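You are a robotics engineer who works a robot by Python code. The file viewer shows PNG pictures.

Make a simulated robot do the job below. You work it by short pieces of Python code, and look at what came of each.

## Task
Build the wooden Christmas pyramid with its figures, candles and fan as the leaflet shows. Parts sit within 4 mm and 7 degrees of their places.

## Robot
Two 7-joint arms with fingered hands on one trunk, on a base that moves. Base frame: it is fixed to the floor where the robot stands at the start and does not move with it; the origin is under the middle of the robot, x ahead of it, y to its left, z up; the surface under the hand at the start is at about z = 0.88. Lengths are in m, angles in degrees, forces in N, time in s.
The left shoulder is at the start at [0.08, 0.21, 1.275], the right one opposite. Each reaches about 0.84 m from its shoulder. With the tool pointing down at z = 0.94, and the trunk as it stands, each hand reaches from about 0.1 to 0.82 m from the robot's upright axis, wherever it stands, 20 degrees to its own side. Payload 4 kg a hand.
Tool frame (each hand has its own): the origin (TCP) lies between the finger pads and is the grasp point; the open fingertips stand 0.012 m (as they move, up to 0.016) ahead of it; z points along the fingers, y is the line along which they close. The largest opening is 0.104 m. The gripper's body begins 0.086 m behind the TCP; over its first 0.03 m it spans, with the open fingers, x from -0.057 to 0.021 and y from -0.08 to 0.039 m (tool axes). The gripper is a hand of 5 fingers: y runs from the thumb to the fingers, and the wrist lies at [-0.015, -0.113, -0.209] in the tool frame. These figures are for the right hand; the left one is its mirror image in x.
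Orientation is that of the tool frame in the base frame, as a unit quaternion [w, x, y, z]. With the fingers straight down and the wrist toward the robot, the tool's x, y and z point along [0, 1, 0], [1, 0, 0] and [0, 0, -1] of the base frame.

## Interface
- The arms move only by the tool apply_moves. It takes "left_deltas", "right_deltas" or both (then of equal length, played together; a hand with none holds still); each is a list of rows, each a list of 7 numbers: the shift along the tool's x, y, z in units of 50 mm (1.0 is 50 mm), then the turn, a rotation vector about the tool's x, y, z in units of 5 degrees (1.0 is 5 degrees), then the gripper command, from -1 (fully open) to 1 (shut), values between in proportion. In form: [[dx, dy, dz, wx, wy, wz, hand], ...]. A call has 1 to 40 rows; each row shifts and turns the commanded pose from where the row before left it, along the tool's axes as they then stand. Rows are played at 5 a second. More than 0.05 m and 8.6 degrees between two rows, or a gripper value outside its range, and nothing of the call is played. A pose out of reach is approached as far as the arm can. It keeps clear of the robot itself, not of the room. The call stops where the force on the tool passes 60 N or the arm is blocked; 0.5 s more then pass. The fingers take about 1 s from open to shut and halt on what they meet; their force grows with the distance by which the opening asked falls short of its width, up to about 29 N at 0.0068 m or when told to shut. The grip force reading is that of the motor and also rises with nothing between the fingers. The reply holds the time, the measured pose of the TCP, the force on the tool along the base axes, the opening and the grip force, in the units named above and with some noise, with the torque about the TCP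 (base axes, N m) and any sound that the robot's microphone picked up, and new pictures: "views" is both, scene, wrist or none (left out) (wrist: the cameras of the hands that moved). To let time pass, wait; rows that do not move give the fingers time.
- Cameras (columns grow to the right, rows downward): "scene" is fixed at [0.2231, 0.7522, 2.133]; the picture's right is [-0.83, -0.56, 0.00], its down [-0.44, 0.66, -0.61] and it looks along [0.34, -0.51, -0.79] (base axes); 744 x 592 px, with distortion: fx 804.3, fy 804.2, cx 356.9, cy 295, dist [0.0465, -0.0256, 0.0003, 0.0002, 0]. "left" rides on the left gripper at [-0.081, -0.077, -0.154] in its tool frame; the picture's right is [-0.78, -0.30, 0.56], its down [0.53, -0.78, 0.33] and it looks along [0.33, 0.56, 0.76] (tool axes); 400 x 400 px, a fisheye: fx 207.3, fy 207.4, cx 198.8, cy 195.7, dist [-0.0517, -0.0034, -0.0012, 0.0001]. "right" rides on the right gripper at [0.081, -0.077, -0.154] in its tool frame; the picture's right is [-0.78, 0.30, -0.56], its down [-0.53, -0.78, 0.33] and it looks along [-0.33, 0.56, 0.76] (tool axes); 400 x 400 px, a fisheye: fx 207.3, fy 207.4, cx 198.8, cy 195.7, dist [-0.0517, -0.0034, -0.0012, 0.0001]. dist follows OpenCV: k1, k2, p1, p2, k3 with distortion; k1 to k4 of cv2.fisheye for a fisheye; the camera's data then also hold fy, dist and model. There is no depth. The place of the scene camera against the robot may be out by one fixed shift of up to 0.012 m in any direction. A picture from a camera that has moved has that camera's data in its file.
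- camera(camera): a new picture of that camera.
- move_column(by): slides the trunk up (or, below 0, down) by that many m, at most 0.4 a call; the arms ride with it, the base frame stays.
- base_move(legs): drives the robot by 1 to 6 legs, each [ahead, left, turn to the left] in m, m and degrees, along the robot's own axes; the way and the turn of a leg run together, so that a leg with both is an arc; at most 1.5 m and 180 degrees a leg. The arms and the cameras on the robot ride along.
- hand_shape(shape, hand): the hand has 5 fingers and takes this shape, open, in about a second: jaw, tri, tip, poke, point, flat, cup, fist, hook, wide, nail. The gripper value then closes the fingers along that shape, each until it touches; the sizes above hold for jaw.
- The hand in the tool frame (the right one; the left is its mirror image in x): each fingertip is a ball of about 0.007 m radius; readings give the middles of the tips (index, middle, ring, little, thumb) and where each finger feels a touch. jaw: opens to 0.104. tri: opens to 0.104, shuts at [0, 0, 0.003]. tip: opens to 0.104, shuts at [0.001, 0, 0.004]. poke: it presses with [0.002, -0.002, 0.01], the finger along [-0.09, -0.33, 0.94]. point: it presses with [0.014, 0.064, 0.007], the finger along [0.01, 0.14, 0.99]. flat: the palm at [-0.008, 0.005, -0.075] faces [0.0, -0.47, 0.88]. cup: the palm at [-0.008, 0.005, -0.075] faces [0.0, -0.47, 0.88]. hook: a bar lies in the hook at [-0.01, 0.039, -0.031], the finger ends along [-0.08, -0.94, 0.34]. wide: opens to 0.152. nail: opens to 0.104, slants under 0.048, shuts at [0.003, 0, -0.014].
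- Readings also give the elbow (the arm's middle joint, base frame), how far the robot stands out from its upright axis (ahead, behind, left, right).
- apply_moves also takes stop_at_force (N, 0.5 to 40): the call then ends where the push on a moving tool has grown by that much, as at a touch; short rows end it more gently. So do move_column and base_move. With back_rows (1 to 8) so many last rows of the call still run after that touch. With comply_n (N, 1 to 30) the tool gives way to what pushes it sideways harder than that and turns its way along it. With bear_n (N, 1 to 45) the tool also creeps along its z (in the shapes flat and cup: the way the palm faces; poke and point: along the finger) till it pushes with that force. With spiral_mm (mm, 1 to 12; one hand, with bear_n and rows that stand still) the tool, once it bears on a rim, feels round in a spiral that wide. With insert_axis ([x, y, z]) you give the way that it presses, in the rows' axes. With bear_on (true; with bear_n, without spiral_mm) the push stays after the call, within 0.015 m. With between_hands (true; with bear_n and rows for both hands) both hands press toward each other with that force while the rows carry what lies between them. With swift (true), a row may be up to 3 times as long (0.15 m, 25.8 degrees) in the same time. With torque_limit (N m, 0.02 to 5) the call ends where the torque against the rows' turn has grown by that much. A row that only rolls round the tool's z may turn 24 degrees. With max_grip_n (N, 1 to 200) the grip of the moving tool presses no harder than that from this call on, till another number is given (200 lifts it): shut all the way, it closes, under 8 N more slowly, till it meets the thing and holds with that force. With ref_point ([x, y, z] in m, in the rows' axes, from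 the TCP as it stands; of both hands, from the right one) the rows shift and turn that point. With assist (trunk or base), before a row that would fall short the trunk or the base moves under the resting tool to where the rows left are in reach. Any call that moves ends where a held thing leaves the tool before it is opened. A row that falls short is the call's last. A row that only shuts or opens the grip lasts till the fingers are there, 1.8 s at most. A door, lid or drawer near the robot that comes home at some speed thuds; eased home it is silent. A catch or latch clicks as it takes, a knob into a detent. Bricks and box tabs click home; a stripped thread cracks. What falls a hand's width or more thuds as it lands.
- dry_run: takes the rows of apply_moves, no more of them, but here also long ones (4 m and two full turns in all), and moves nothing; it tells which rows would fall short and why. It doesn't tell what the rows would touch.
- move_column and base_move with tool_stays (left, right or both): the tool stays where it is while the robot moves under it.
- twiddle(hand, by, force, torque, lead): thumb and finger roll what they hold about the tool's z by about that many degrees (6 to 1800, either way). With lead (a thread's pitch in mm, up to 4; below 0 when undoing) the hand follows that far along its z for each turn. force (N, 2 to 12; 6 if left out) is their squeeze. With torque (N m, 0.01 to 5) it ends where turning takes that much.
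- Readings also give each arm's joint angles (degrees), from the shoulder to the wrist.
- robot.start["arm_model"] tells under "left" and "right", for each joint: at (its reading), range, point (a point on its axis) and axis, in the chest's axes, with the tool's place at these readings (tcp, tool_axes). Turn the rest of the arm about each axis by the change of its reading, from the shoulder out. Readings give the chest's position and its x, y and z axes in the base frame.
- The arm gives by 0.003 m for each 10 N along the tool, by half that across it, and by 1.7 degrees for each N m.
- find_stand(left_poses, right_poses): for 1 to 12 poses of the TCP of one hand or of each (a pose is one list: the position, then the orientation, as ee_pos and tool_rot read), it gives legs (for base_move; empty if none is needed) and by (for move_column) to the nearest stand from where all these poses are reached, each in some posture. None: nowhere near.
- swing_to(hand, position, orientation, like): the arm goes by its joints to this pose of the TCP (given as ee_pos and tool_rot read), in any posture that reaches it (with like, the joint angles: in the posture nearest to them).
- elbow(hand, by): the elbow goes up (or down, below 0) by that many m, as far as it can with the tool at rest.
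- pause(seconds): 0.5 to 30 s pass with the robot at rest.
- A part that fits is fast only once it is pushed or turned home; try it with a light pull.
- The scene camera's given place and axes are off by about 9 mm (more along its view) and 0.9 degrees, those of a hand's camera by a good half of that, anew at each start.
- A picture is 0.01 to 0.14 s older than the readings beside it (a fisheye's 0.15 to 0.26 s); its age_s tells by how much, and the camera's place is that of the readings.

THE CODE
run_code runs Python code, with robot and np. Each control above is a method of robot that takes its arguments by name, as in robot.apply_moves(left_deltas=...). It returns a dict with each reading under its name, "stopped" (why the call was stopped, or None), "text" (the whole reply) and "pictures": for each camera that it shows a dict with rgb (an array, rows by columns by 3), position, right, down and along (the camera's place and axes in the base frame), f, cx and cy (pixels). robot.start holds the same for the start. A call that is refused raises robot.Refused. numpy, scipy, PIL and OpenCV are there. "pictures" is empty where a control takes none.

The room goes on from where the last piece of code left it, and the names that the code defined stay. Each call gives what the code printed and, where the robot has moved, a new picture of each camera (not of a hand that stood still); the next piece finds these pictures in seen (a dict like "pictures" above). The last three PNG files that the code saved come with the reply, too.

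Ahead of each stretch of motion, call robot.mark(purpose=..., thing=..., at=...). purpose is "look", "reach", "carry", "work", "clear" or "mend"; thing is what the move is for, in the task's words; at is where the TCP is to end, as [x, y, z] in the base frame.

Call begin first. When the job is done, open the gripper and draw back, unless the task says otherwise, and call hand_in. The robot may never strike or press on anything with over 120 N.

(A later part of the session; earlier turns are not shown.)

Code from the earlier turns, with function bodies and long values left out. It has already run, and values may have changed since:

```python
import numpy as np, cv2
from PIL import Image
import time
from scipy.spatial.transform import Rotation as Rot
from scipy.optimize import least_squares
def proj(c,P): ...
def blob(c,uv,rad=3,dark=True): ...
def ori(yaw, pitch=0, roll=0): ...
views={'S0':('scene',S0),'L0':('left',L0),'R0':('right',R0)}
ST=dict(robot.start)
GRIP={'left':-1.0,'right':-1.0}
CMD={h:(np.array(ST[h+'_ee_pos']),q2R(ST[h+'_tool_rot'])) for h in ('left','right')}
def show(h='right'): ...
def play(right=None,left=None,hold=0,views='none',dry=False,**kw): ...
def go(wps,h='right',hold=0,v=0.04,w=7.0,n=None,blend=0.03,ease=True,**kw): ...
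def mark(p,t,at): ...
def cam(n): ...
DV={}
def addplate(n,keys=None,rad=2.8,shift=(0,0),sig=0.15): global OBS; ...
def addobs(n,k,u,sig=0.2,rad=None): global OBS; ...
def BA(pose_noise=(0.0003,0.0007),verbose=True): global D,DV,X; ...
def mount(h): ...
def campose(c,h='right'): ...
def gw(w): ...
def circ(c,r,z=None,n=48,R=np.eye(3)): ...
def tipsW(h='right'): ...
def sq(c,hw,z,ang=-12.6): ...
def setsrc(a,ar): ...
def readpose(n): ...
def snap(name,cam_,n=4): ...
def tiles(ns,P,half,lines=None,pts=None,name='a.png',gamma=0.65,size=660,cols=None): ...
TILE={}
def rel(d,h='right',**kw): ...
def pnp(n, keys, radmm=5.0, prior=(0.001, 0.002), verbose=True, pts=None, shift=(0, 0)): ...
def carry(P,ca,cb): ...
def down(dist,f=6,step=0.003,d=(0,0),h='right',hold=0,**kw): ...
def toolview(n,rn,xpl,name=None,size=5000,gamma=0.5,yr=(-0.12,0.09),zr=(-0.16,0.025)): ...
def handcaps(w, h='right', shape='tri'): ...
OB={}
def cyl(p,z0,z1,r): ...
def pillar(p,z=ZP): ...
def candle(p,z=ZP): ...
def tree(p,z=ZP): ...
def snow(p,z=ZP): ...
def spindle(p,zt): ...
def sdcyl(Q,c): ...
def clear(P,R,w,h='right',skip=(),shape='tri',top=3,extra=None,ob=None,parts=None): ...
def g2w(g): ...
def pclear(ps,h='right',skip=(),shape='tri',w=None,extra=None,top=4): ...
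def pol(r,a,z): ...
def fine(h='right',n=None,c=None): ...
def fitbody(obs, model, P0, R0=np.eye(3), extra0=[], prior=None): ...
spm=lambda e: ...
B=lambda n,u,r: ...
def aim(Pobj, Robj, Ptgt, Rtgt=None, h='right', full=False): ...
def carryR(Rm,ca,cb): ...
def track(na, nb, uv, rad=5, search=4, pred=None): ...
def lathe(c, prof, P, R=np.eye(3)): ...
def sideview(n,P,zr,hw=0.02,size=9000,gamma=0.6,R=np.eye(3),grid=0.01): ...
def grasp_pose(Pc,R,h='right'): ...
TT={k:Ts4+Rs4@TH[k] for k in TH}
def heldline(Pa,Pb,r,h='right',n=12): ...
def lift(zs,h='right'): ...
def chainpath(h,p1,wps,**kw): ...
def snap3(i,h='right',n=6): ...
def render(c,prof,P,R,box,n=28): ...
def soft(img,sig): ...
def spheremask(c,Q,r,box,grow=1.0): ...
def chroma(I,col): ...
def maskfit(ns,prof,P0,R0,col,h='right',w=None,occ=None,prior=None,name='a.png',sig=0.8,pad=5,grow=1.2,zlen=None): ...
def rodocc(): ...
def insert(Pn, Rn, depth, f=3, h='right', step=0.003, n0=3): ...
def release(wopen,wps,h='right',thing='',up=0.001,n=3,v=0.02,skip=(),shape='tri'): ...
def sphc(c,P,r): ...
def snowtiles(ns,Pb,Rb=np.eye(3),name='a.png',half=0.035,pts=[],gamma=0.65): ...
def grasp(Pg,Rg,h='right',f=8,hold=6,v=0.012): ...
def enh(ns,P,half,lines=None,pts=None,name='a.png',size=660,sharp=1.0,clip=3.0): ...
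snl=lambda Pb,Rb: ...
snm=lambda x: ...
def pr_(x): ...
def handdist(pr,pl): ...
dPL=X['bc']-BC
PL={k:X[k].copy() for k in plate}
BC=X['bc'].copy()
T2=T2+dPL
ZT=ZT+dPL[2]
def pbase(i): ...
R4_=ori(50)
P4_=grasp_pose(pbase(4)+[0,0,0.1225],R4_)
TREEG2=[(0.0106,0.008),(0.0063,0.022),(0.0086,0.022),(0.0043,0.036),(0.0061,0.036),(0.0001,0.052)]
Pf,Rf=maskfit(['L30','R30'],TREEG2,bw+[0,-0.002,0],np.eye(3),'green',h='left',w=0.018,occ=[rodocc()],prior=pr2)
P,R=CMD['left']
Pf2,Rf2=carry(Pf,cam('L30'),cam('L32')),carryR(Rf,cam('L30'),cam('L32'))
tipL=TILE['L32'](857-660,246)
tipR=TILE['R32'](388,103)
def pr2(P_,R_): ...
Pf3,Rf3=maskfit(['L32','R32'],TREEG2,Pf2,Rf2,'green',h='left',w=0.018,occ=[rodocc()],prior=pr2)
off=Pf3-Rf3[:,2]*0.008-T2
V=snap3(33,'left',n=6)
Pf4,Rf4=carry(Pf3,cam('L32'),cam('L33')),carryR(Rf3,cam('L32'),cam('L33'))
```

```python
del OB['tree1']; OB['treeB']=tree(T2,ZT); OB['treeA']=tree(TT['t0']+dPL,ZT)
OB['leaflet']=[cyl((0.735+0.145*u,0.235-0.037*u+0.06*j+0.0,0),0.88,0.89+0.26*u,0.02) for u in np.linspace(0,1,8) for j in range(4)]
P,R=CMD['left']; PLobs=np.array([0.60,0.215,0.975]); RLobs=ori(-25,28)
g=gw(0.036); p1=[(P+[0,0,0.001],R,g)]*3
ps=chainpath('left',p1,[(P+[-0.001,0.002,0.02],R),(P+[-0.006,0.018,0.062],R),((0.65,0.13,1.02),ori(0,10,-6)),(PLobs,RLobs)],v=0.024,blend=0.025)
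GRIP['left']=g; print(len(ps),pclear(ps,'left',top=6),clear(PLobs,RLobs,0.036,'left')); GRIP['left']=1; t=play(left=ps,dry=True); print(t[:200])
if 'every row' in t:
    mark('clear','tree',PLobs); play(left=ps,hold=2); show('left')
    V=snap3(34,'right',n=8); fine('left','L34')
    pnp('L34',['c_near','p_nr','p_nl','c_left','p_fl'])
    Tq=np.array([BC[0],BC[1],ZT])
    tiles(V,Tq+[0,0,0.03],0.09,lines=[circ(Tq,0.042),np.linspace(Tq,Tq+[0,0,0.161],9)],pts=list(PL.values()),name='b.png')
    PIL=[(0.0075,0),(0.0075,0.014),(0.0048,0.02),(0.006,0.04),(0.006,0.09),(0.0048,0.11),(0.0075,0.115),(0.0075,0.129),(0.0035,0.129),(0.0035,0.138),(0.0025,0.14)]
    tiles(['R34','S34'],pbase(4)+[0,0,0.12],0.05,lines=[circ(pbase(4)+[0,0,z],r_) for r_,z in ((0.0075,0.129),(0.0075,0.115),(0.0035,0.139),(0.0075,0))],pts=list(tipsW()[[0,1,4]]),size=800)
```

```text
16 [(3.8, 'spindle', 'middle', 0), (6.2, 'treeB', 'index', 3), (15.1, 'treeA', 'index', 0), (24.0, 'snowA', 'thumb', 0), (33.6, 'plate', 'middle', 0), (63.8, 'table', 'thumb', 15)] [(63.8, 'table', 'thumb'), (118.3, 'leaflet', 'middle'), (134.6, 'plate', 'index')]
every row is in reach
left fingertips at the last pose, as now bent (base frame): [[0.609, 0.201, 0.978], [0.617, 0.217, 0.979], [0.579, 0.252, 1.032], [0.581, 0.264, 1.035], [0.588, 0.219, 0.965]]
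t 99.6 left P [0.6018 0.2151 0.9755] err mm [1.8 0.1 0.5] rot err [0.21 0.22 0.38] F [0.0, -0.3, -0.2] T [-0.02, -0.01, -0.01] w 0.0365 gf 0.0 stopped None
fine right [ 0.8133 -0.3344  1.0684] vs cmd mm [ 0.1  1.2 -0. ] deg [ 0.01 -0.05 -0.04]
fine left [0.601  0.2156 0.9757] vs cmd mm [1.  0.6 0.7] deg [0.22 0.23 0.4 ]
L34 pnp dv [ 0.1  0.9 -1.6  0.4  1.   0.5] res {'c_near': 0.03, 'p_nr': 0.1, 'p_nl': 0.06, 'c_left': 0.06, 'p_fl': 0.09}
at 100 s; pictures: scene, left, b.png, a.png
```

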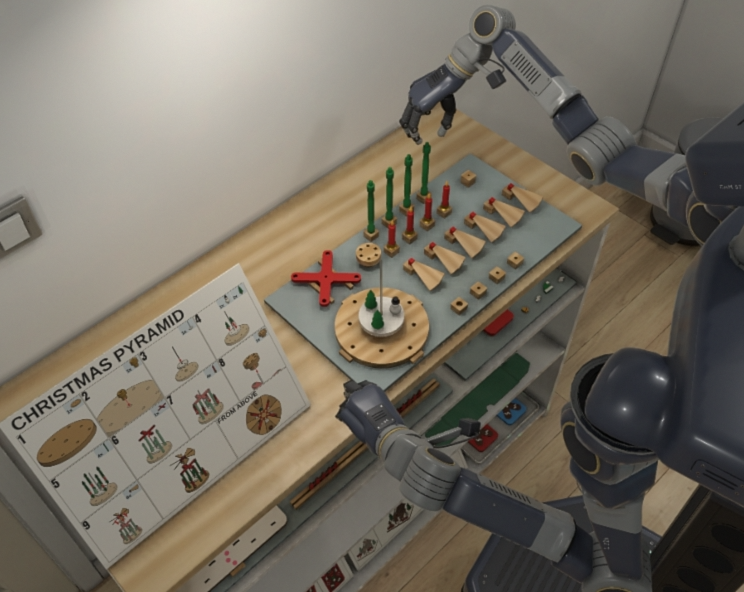

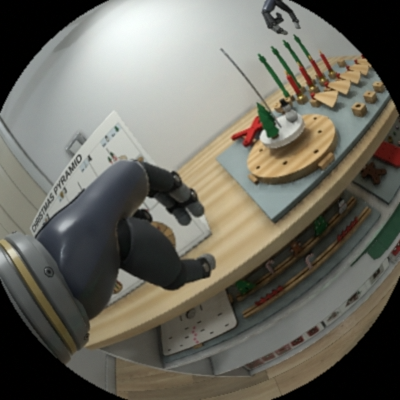

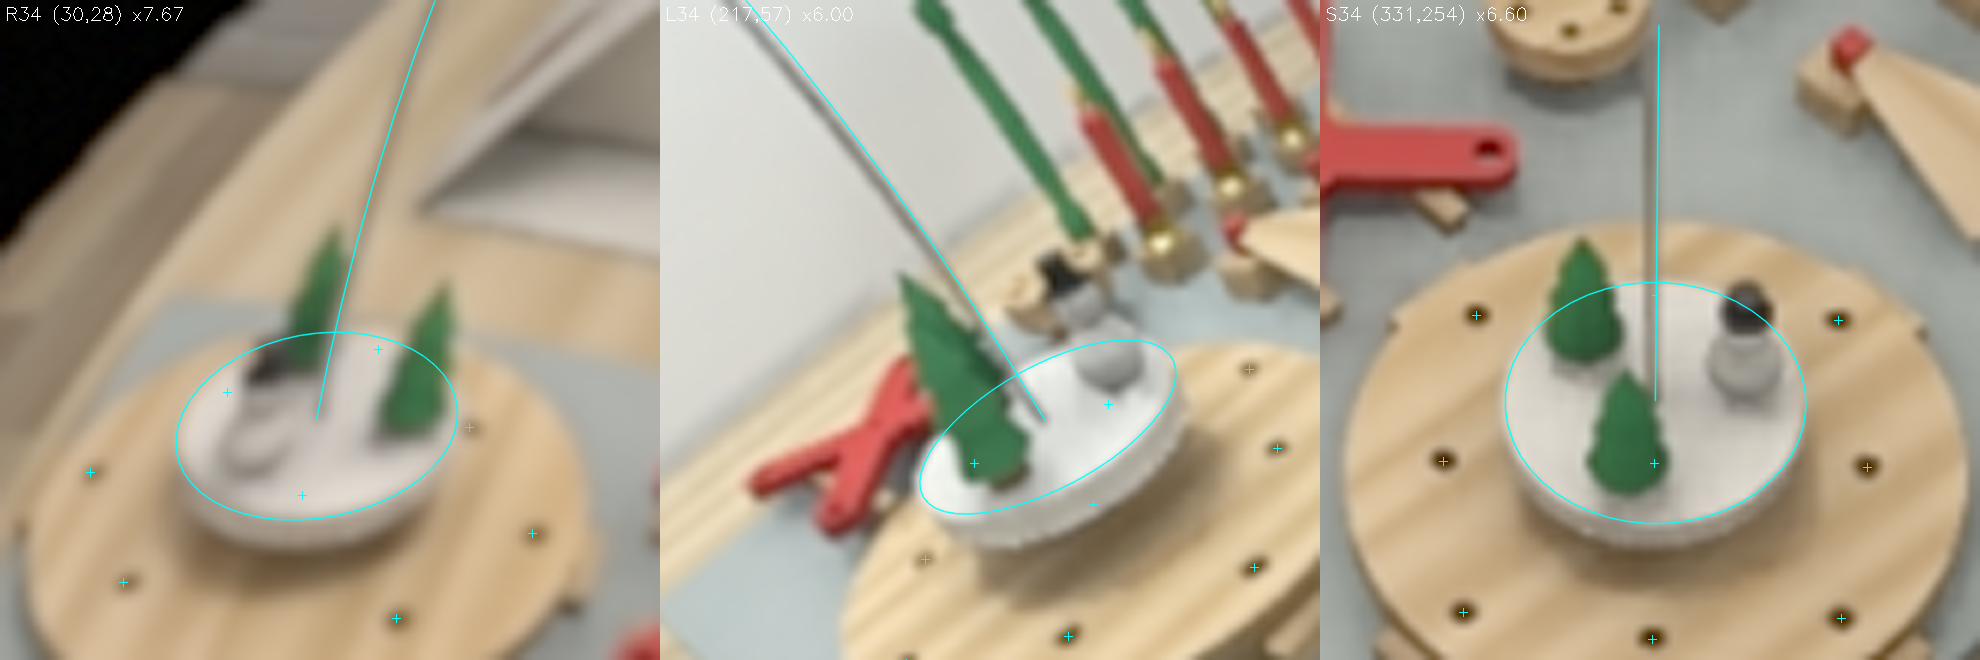

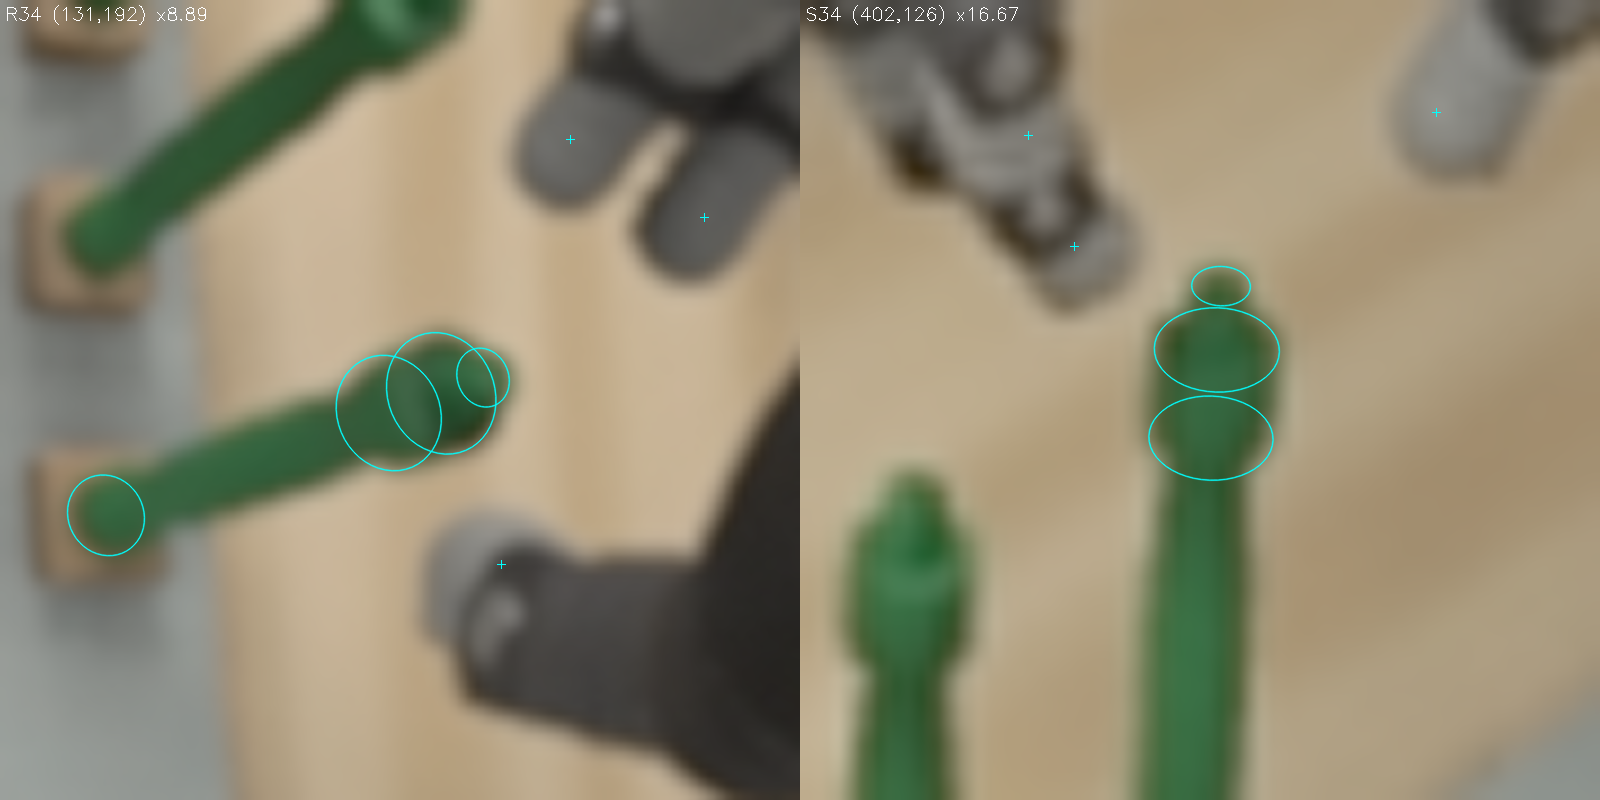

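```python
mark('reach','pillar',P4_)
P4_=grasp_pose(pbase(4)+[0.0003,0,0.122],R4_)
grasp(P4_,R4_,f=10,v=0.016)
V=snap3(35,n=4); P,R=CMD['right']
def pil_lines(Pb,Rb=np.eye(3)): return [circ(Pb+Rb[:,2]*z,r_,R=Rb) for r_,z in ((0.0075,0.129),(0.0035,0.139),(0.0075,0),(0.0035,-0.012))]
tiles(['R35','S35'],pbase(4)+[0,0,0.09],0.08,lines=pil_lines(pbase(4)),pts=list(tipsW()[[0,1,4]]),size=800)
bt=R.T@(pbase(4)-P); held=heldline(pbase(4)-[0,0,0.012],pbase(4)+[0,0,0.13],0.0075,n=30)
Rp=ori(85); hov=PL['p_fl']+[0,0,0.028]-Rp@bt
ps=chainpath('right',lift((0.002,0.007,0.016,0.032)),[(P+[-0.005,0,0.115],R),((0.79,-0.25,1.15),ori(52)),((0.785,-0.10,1.135),ori(68)),(hov+[0.02,-0.025,0.04],Rp),(hov+[0,0,0.018],Rp),(hov,Rp)],v=0.035,blend=0.03)
print(len(ps),pclear(ps,skip=('pil4','table'),w=0.015,extra=held,top=6),play(ps,dry=True)[:300])
```

```text
t 103.6 right P [ 0.8117 -0.3345  1.031 ] err mm [-1.7 -0.1 -1. ] rot err [ 0.15  0.07 -0.24] F [0.2, -0.6, -0.3] T [-0.01, 0.0, -0.02] w 0.0079 gf 9.5 stopped None
[[0.0092, 0.006, 0.0027], [-0.0096, 0.01, 0.005], [-0.0247, -0.0055, -0.0653], [-0.0375, -0.0057, -0.0696], [0.0017, -0.0129, 0.0038]] [[0.0037, 0.0035, 0.0047], [-0.0069, 0.0069, 0.0036], None, None, [-0.0014, -0.007, 0.0014]]
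fine right [ 0.8118 -0.3345  1.031 ] vs cmd mm [-1.6 -0.1 -1. ] deg [ 0.17  0.1  -0.18]
21 [(8.0, 'plate', 'held', 20), (10.6, 'pil3', 'index', 0), (10.6, 'spindle', 'held', 19), (16.0, 'can1', 'held', 12), (22.8, 'can2', 'held', 10), (22.8, 'treeA', 'held', 18)] every row is in reach
right fingertips at the last pose, as now bent (base frame): [[0.742, 0.042, 1.055], [0.76, 0.045, 1.054], [0.775, 0.028, 1.124], [0.786, 0.026, 1.129], [0.748, 0.022, 1.055]]
at 104 s; pictures: scene, right, a.png
```

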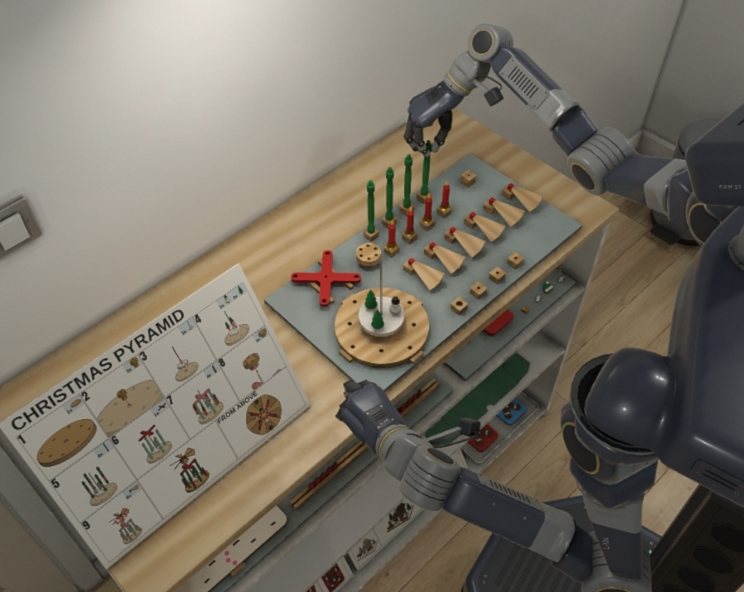

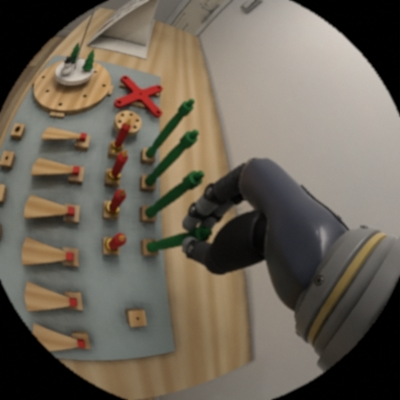

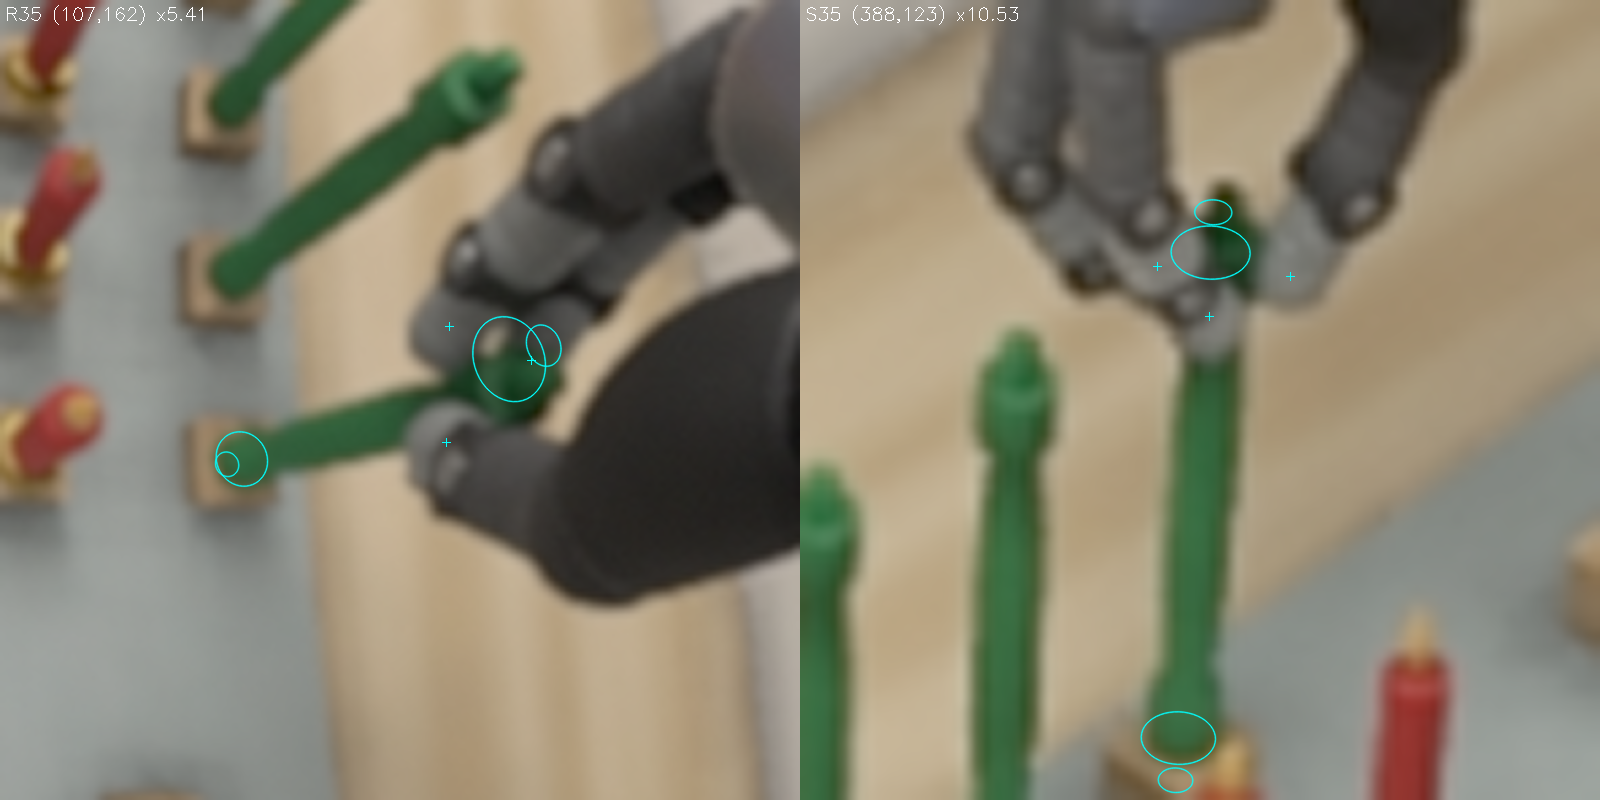

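```python
hov=PL['p_fl']+[0.002,0.001,0.045]-Rp@bt
ps=chainpath('right',lift((0.002,0.007,0.016,0.032)),[(P+[-0.005,0,0.115],R),((0.79,-0.25,1.15),ori(52)),((0.79,-0.10,1.14),ori(68)),(hov+[0.022,-0.025,0.04],Rp),(hov+[0,0,0.015],Rp),(hov,Rp)],v=0.035,blend=0.03)
print(len(ps),pclear(ps,skip=('pil4','table'),w=0.015,extra=held,top=6))
mark('carry','pillar',hov-[0,0,0.045])
play(ps,hold=4); show(); print(ST['right_fingertips'],ST.get('right_touch'))
V=snap3(36,n=6); P,R=CMD['right']; bw=P+R@bt
tiles(V,bw+[0,0,0.03],0.12,pts=list(PL.values()),lines=pil_lines(bw),name='b.png')
```

```text
21 [(10.6, 'pil3', 'index', 0), (13.0, 'spindle', 'held', 20), (18.8, 'can1', 'held', 12), (24.1, 'can2', 'held', 10), (25.0, 'plate', 'held', 20), (27.1, 'treeA', 'held', 19)]
t 109.4 right P [0.7527 0.0359 1.0759] err mm [-0.4 -1.   0.2] rot err [-0.01 -0.23  0.07] F [1.1, 0.3, -0.2] T [0.03, -0.01, -0.03] w 0.0069 gf 10.0 stopped None
[[0.0091, 0.0056, 0.0035], [-0.0096, 0.01, 0.005], [-0.0244, -0.0038, -0.0651], [-0.0375, -0.0057, -0.0696], [-0.0001, -0.012, 0.0021]] [[0.0041, 0.0045, 0.0045], [-0.0071, 0.0077, 0.0043], None, None, [-0.001, -0.007, 0.0029]]
fine right [0.7523 0.0352 1.0761] vs cmd mm [-0.7 -1.7  0.4] deg [-0.1  -0.16  0.07]
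at 109 s; pictures: scene, right, b.png
```

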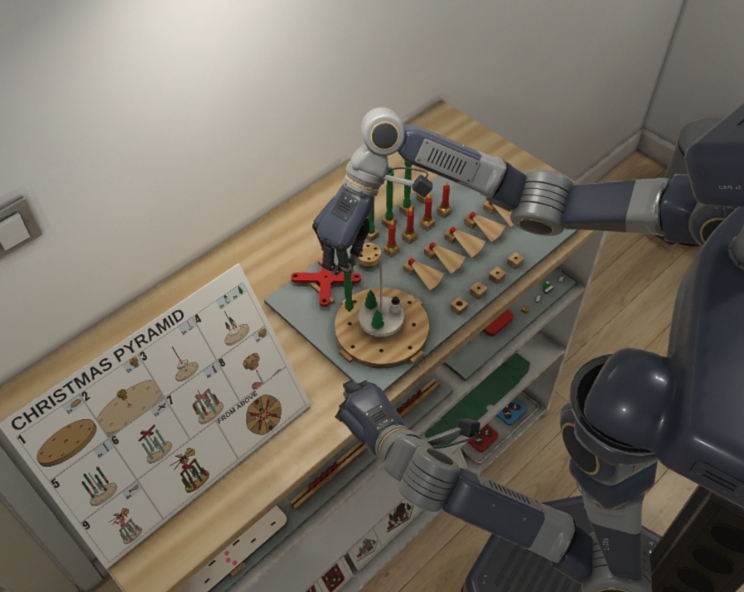

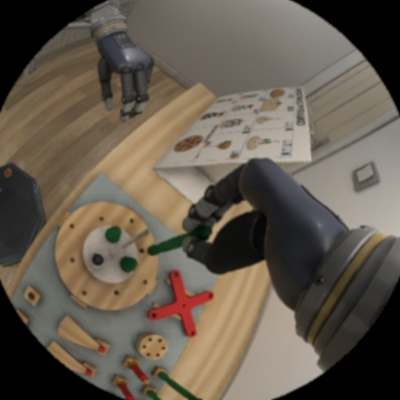

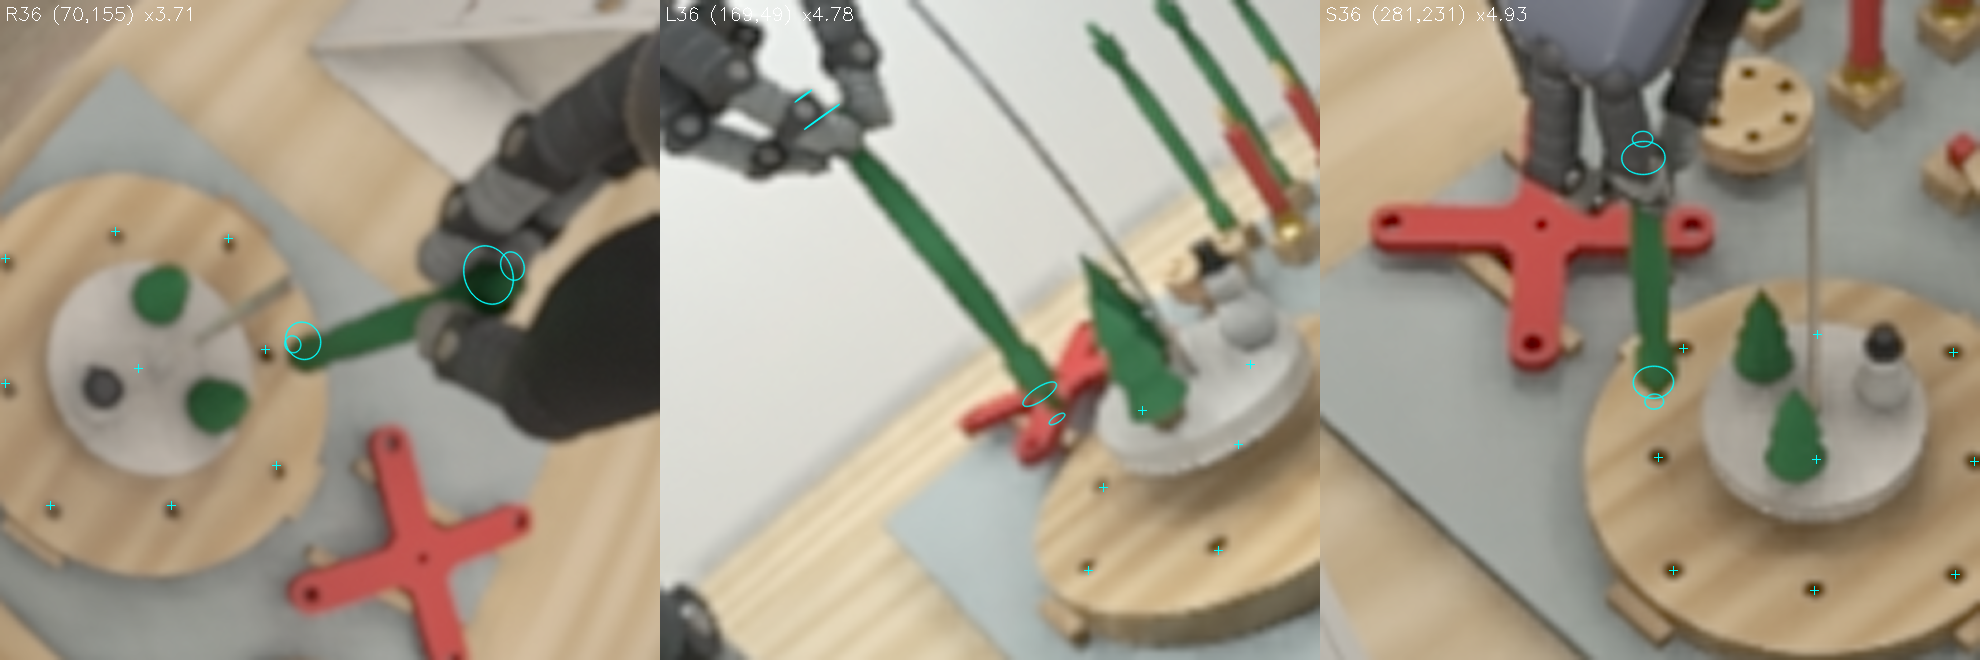

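```python
def occluded(c,Pt,own,margin=0.005,skip=('plate','table','leaflet'),extra=[]):
    u=np.linspace(0.03,0.97,120)[:,None]; Q=Pt+(c['position']-Pt)*u; near=np.linalg.norm(Q-Pt,axis=1)<0.35; Q=Q[near]
    Q=np.vstack([Q,Pt+(c['position']-Pt)/np.linalg.norm(c['position']-Pt)*np.linspace(0.004,0.2,100)[:,None]])
    for k,cs in list(OB.items())+[('x',extra)]:
        if k in skip: continue
        for cy in cs:
            if sdcyl(Q,cy).min()<margin: return k
    for h in ('left','right'):
        S_,r_,N_=handcaps(max(0.012,ST[h+'_gripper_width']),h); k=~np.isin(N_,['camera','bracket']) if h==own else np.ones(len(S_),bool)
        W=S_[k]@CMD[h][1].T+CMD[h][0]
        if (np.linalg.norm(Q[:,None]-W[None],axis=2)-r_[k]).min()<margin*0.6: return h
    return None
def autopnp(n,extra=[],verbose=True):
    h=views[n][0]; DV.pop(n,None); c=cam(n)
    keys=[k for k in PL if k!='bc' and not occluded(c,PL[k],h,extra=extra) and np.hypot(*(proj(c,PL[k])[0]-[c['cx'],c['cy']]))<(195 if h!='scene' else 400)]
    pri=(0.0003,0.0003) if h=='scene' else (0.001,0.002)
    while keys:
        c=pnp(n,keys,radmm=4.5,prior=pri,verbose=False)
        res={k:np.linalg.norm(blob(c,proj(c,PL[k])[0],max(2.6,4.5e-3*c['f']/np.linalg.norm(c['position']-PL[k])))-proj(c,PL[k])[0]) for k in keys}
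        worst=max(res,key=res.get)
        if res[worst]>0.6 and len(keys)>2: keys.remove(worst)
        else: break
    if verbose: print(n,'dv',(DV.get(n,np.zeros(6))*1000).round(1),{k:round(float(v),2) for k,v in res.items()} if keys else None)
PILF=[(0.0025,-0.012),(0.0034,-0.0105),(0.0034,0),(0.0073,0),(0.0073,0.014),(0.0047,0.02),(0.0059,0.04),(0.0059,0.09),(0.0047,0.11),(0.0073,0.115),(0.0073,0.129),(0.0034,0.129),(0.0034,0.138),(0.0025,0.14)]
def obocc(keys):
    Q=[];r=[]
    for k in keys:
        for x,y,z0,z1,rr in OB[k]:
            if rr>0.02: continue
            for z in np.arange(z0,z1,0.003): Q.append([x,y,z]); r.append(rr+0.001)
    return (np.array(Q),np.array(r),True)
del OB['pil4']
def pilfit(V,P0,R0=np.eye(3),greens=('treeA','treeB'),name='a.png',hole=None):
    ex=[cyl(P0,P0[2]-0.012,P0[2]+0.13,0.0075)]
    for n in V: autopnp(n,ex)
    greens=list(greens)+[k for k in OB if k.startswith('pil') or k.startswith('p_')]
    Pf,Rf=maskfit(V,PILF,P0,R0,'green',w=0.012,occ=[rodocc(),obocc(greens)],name=name,pad=5)
    if hole is not None: print('base-hole',((Pf-hole)*1000).round(2),'tip-hole',((Pf-Rf[:,2]*0.012-hole)*1000).round(2))
    return Pf,Rf
Pf,Rf=pilfit(V,bw+[0.002,-0.003,0],hole=PL['p_fl'])
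enh(V,Pf,0.025,lines=pil_lines(Pf,Rf),name='b.png')
```

```text
R36 dv [-0.5 -2.1 -0.2  1.8 -0.5  0.5] {'c_far': 0.17, 'c_left': 0.19, 'p_nl': 0.17, 'c_near': 0.09, 'p_nr': 0.13, 'c_right': 0.11, 'p_fr': 0.19}
L36 dv [ 0.   1.7 -0.8 -0.1  0.3  0.3] {'p_fl': 0.34, 'c_left': 0.11, 'p_nl': 0.06, 'c_near': 0.03, 'p_nr': 0.27, 'c_right': 0.07}
S36 dv [-0.   0.1 -0.  -0.1 -0.  -0. ] {'p_fl': 0.09, 'c_left': 0.09, 'p_nl': 0.15, 'c_near': 0.06, 'p_nr': 0.1, 'c_right': 0.07}
maskfit shift mm [-0.17 -0.42 -2.16] tilt deg [-0.27  1.34] sd [0.16 0.13 0.25 0.17 0.21] cost 676.8
base-hole [ 3.46 -4.37 43.25] tip-hole [ 3.51 -4.65 31.26]
at 109 s; pictures: a.png, b.png
```

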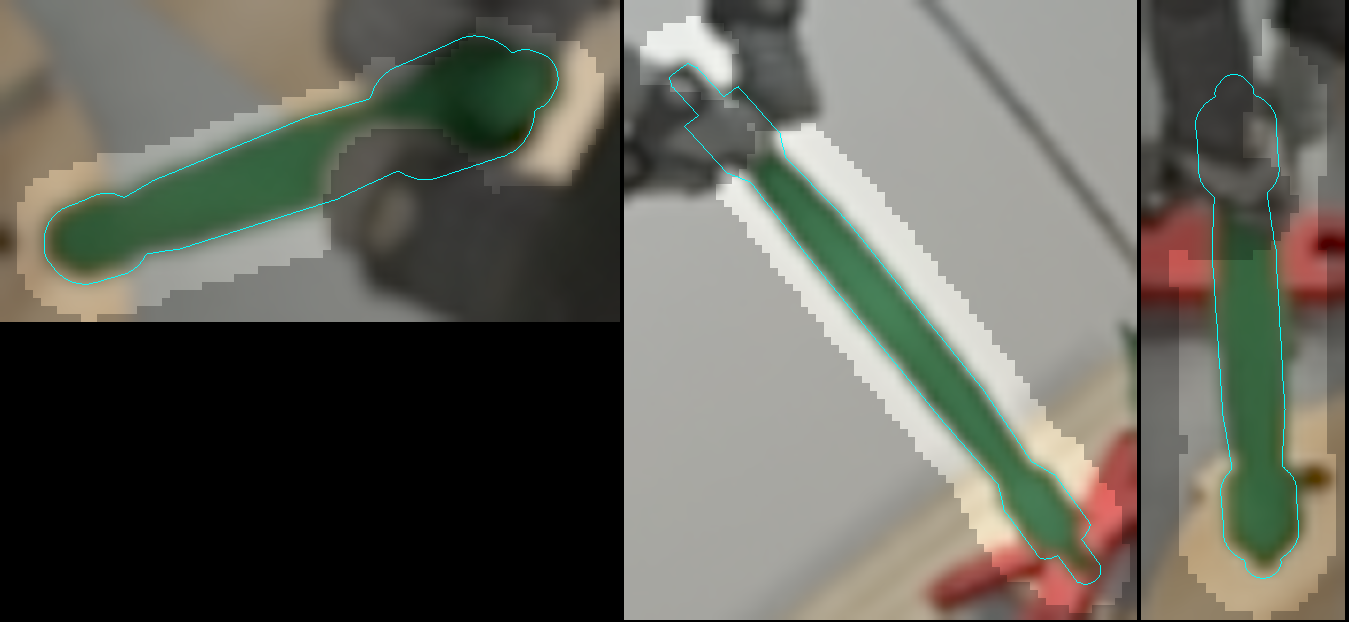

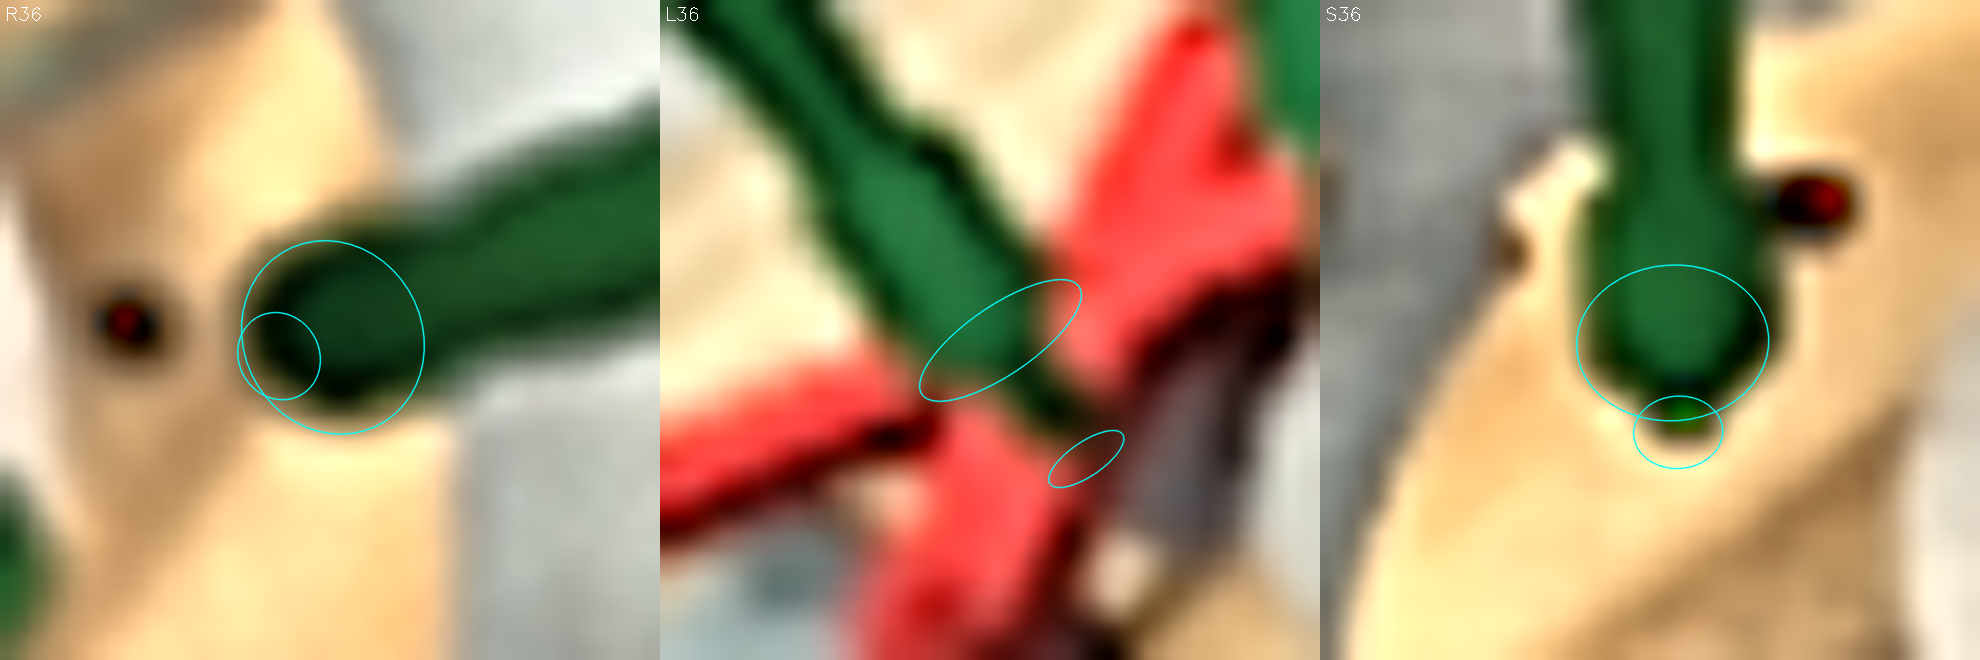

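```python
def nconv(I,m,s):
    m=m.astype(np.float32); out=np.zeros_like(I); wsum=np.zeros(I.shape[:2],np.float32)
    for k,wk in ((s,1),(s*2.5,0.02),(s*8,0.0005)):
        out+=wk*cv2.GaussianBlur(I*m[...,None],(0,0),k); wsum+=wk*cv2.GaussianBlur(m,(0,0),k)
    return out/np.maximum(wsum,1e-12)[...,None]
def mattefit(ns,prof,P0,R0,col,h='right',w=None,occ=None,name='a.png',zs=0.5,zmax=None,iters=3,prior=None,grow=1.5):
    P1,R1=maskfit(ns,prof,P0,R0,col,h=h,w=w,occ=occ,name=None,prior=lambda P_,R_:np.full(200,(P_[2]-P0[2])/0.004))
    pr=np.array(prof); SIG={'right':1.0,'left':0.8,'scene':0.8}
    for it in range(iters):
        data=[]
        for n in ns:
            c=cam(n); uv=proj(c,np.vstack([circ(P1+R1[:,2]*z,r+0.001,n=8,R=R1) for r,z in prof])); pad=7
            H_,W_=c['f32'].shape[:2]; box=(max(0,int(uv[:,0].min())-pad),max(0,int(uv[:,1].min())-pad),min(W_,int(uv[:,0].max())+pad+1),min(H_,int(uv[:,1].max())+pad+1))
            I=c['f32'][box[1]:box[3],box[0]:box[2]].astype(np.float32); sg=SIG[views[n][0]]; m0=soft(render(c,prof,P1,R1,box),sg)
            bad=np.zeros(m0.shape,bool)
            axis=P1+np.outer(np.linspace(pr[:,1].min(),pr[:,1].max(),20),R1[:,2]); ua=proj(c,axis); da=np.linalg.norm(axis-c['position'],axis=1)
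            if w is not None:
                S_,r_,N_=handcaps(w,h); Ph,Rh=CMD[h]; Q=S_@Rh.T+Ph; k=~np.isin(N_,['camera','bracket','wrist']) if views[n][0]==h else np.ones(len(Q),bool)
                j=np.linalg.norm(proj(c,Q)[:,None]-ua[None],axis=2).argmin(1)
                k&=np.linalg.norm(Q-c['position'],axis=1)<da[j]+0.006; bad|=spheremask(c,Q[k],r_[k],box,grow)
            for Q,r_,always in occ or []:
                j=np.linalg.norm(proj(c,Q)[:,None]-ua[None],axis=2).argmin(1)
                k=(np.linalg.norm(Q-c['position'],axis=1)<da[j])|always; bad|=spheremask(c,Q[k],r_[k],box,grow)
            ins=(m0>0.93)&~bad&(chroma(I,col)>0.6)
            if ins.sum()<4: continue
            F=nconv(I,ins,2.0); Bg=nconv(I,(m0<0.02)&~bad,1.0); d=F-Bg; n2=(d**2).sum(2)+1e-6
            al=((I-Bg)*d).sum(2)/n2; perp=np.linalg.norm(I-Bg-al[...,None]*d,axis=2)/np.sqrt(n2)
            wt=np.clip(np.sqrt(n2)/90,0,1)/(1+(perp/0.15)**2); ok=(m0>0.03)&(m0<0.97)&~bad
            data.append((c,box,al,ok,I,wt,sg))
        def unpack(x): return P1+x[:3]*1e-3,Rot.from_rotvec([x[3]*0.005,x[4]*0.005,0]).as_matrix()@R1
        def f(x):
            P,R=unpack(x); pf=[(max(r+x[5+i]*1e-3,1e-4),z) for i in range(1) for r,z in prof]; r=[]
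            for i,(c,box,al,ok,I,wt,sg) in enumerate(data):
                pf=[(max(r_+x[5+i]*1e-3,1e-4),z) for r_,z in prof]
                r.append(((soft(render(c,pf,P,R,box),sg)-al)*wt)[ok]/0.2)
            r.append(np.full(16,(P[2]-P0[2])*1000/zs/4)); r.append(x[:2]/3); r.append(x[3:5]/15); r.append(x[5:]/0.6)
            if prior: r.append(prior(P,R))
            return np.concatenate(r)
        nx=5+len(data)
        jac=lambda x:np.stack([(f(x+0.2*e_)-f(x-0.2*e_))/0.4 for e_ in np.eye(nx)],1)
        s_=least_squares(f,np.zeros(nx),jac,loss='soft_l1',max_nfev=10); P1,R1=unpack(s_.x)
    print('matte shift mm',((P1-P0)*1000).round(2),'tilt',np.degrees(np.arcsin(R1[:2,2])).round(2),'dr',s_.x[5:].round(2),'sd',np.sqrt(np.diag(np.linalg.inv(s_.jac.T@s_.jac)))[:5].round(2),'cost',round(s_.cost,1),len(s_.fun))
    if name:
        ims=[]
        for i,(c,box,al,ok,I,wt,sg) in enumerate(data):
            k=min(700/I.shape[0],700/I.shape[1]); a=cv2.resize(I,None,fx=k,fy=k,interpolation=cv2.INTER_CUBIC); a=(255*(np.clip(a,0,255)/255)**0.7).astype(np.uint8).copy()
            mm=cv2.resize(render(c,[(max(r_+s_.x[5+i]*1e-3,1e-4),z) for r_,z in prof],P1,R1,box),a.shape[1::-1]); okk=cv2.resize(ok.astype(np.uint8),a.shape[1::-1],interpolation=cv2.INTER_NEAREST)
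            for cn in cv2.findContours((mm>127).astype(np.uint8),cv2.RETR_EXTERNAL,cv2.CHAIN_APPROX_NONE)[0]:
                for x_,y_ in cn[::2,0]: a[y_,x_]=(0,255,255) if okk[y_,x_] else (255,0,255)
            t=np.zeros((702,a.shape[1]+4,3),np.uint8); t[:a.shape[0],:a.shape[1]]=a; ims.append(t)
        Image.fromarray(np.hstack(ims)).save(name)
    return P1,R1
def pilfit(V,P0,R0=np.eye(3),greens=('treeA','treeB'),name='a.png',hole=None,zs=0.5):
    ex=[cyl(P0,P0[2]-0.012,P0[2]+0.13,0.0075)]
    for n in V: autopnp(n,ex)
    greens=list(greens)+[k for k in OB if k.startswith('pil') or k.startswith('p_')]
    Pf,Rf=mattefit(V,PILF,P0,R0,'green',w=0.012,occ=[rodocc(),obocc(greens)],name=name,zs=zs)
    if hole is not None: print('base-hole',((Pf-hole)*1000).round(2),'tip-hole',((Pf-Rf[:,2]*0.012-hole)*1000).round(2))
    return Pf,Rf
t0=time.time(); Pf,Rf=pilfit(V,bw+[0.002,-0.003,0],hole=PL['p_fl']); print(time.time()-t0)
enh(V,Pf,0.025,lines=pil_lines(Pf,Rf),name='b.png',sharp=0)
```

```text
R36 dv [-0.5 -2.1 -0.2  1.8 -0.5  0.5] {'c_far': 0.17, 'c_left': 0.19, 'p_nl': 0.17, 'c_near': 0.09, 'p_nr': 0.13, 'c_right': 0.11, 'p_fr': 0.19}
L36 dv [ 0.   1.7 -0.8 -0.1  0.3  0.3] {'p_fl': 0.34, 'c_left': 0.11, 'p_nl': 0.06, 'c_near': 0.03, 'p_nr': 0.27, 'c_right': 0.07}
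S36 dv [-0.   0.1 -0.  -0.1 -0.  -0. ] {'p_fl': 0.09, 'c_left': 0.09, 'p_nl': 0.15, 'c_near': 0.06, 'p_nr': 0.1, 'c_right': 0.07}
maskfit shift mm [-0.1  -0.16 -0.87] tilt deg [-0.38  1.08] sd [0.16 0.14 0.2  0.17 0.21] cost 690.0
matte shift mm [-0.91 -0.19 -0.3 ] tilt [0.14 1.21] dr [0.17 0.2  0.05] sd [0.11 0.09 0.17 0.24 0.28] cost 102.1 1276
base-hole [ 2.71 -4.13 45.12] tip-hole [ 2.68 -4.39 33.12]
3.2877509593963623
at 109 s; pictures: a.png, b.png
```

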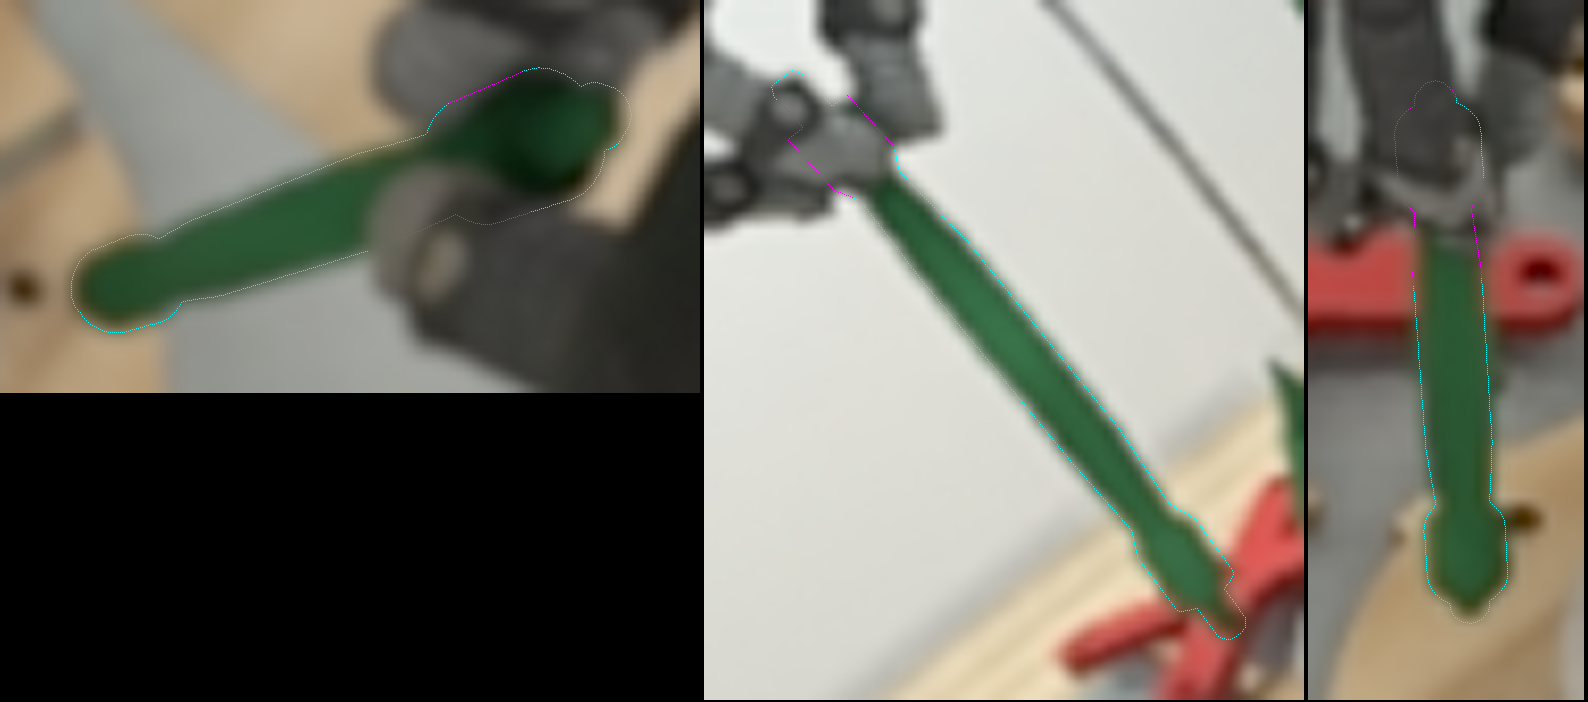

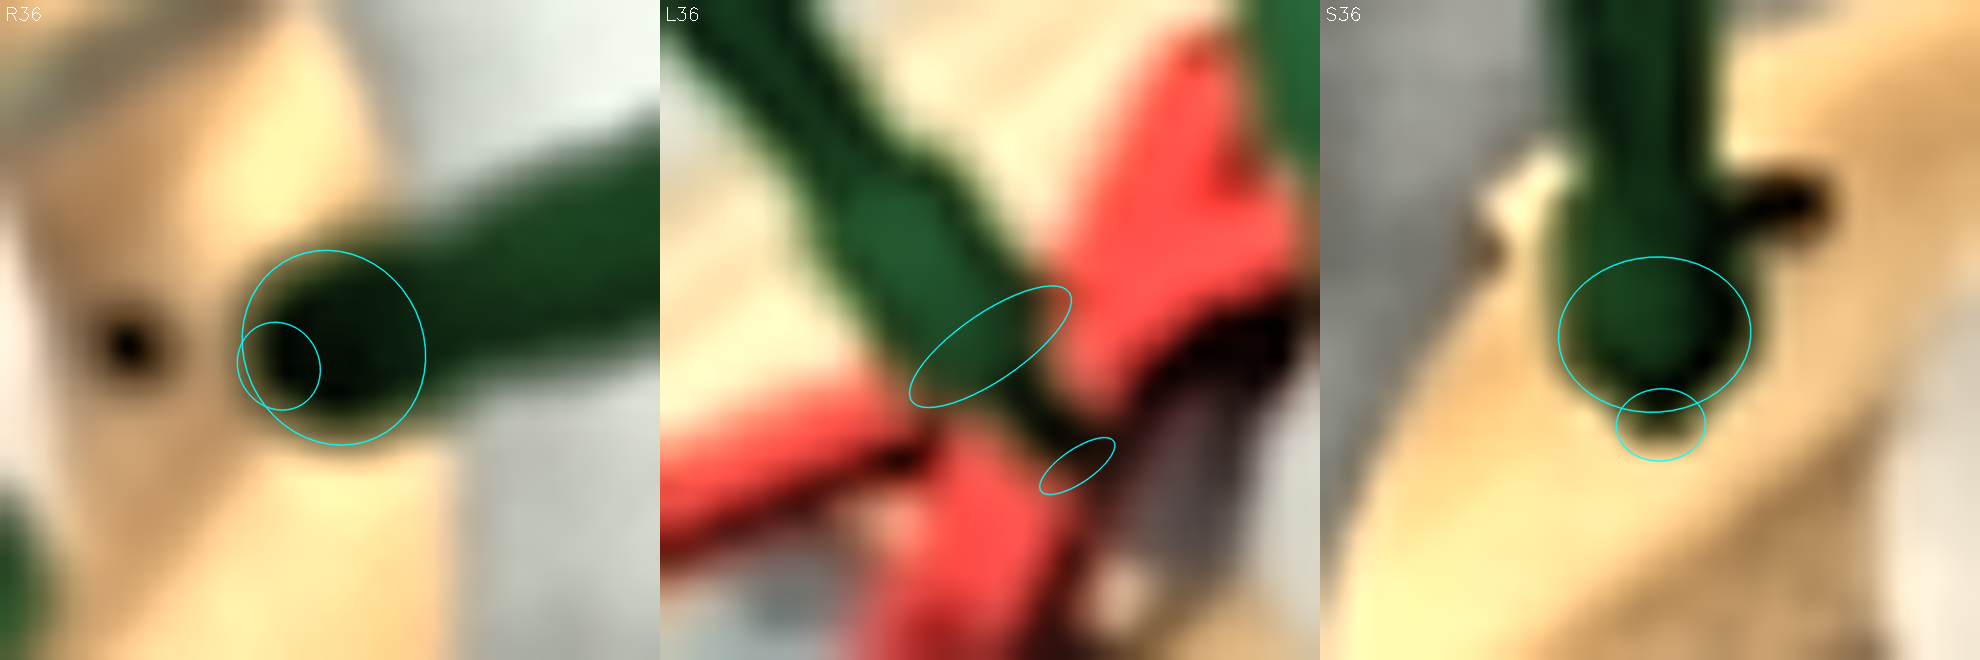

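```python
import inspect,time
Pn,Rn=aim(Pf,Rf,PL['p_fl']+[0,0,0.015])
mark('carry','green pillar',Pn-[0,0,0.015])
go([(Pn,Rn)],n=5,hold=4)
V=snap3(37)
Pf2,Rf2=pilfit(V,carry(Pf,cam('R36'),cam('R37')),carryR(Rf,cam('R36'),cam('R37')),hole=PL['p_fl'])
```

```text
t 111.3 right P [0.7501 0.0378 1.0472] err mm [0.8 1.1 1.2] rot err [-0.55 -0.06  0.12] F [0.0, 0.2, -0.1] T [0.01, 0.0, -0.02] w 0.0075 gf 9.7 stopped None
fine right [0.7499 0.0376 1.0464] vs cmd mm [0.6 0.9 0.4] deg [-0.5   0.    0.01]
R37 dv [-1.  -1.  -0.5 -0.1  0.   0.8] {'c_far': 0.06, 'c_left': 0.23, 'p_nl': 0.14, 'c_near': 0.23, 'p_nr': 0.27, 'c_right': 0.25, 'p_fr': 0.24}
L37 dv [-0.   1.4 -0.8 -1.1  0.7 -0.2] {'c_left': 0.05, 'p_nl': 0.1, 'c_near': 0.01, 'p_nr': 0.32, 'c_right': 0.06}
S37 dv [ 0.   0.1 -0.  -0.1  0.  -0. ] {'c_left': 0.12, 'p_nl': 0.14, 'c_near': 0.04, 'p_nr': 0.09, 'c_right': 0.08}
maskfit shift mm [ 0.2   0.86 -0.64] tilt deg [-0.76  0.24] sd [0.17 0.14 0.2  0.17 0.21] cost 681.1
matte shift mm [-1.03  0.96 -0.62] tilt [0.08 0.14] dr [0.37 0.22 0.37] sd [0.11 0.09 0.17 0.24 0.28] cost 70.5 1254
base-hole [ 1.34 -1.19 14.19] tip-hole [ 1.32 -1.21  2.19]
at 111 s; pictures: scene, right, a.png
```

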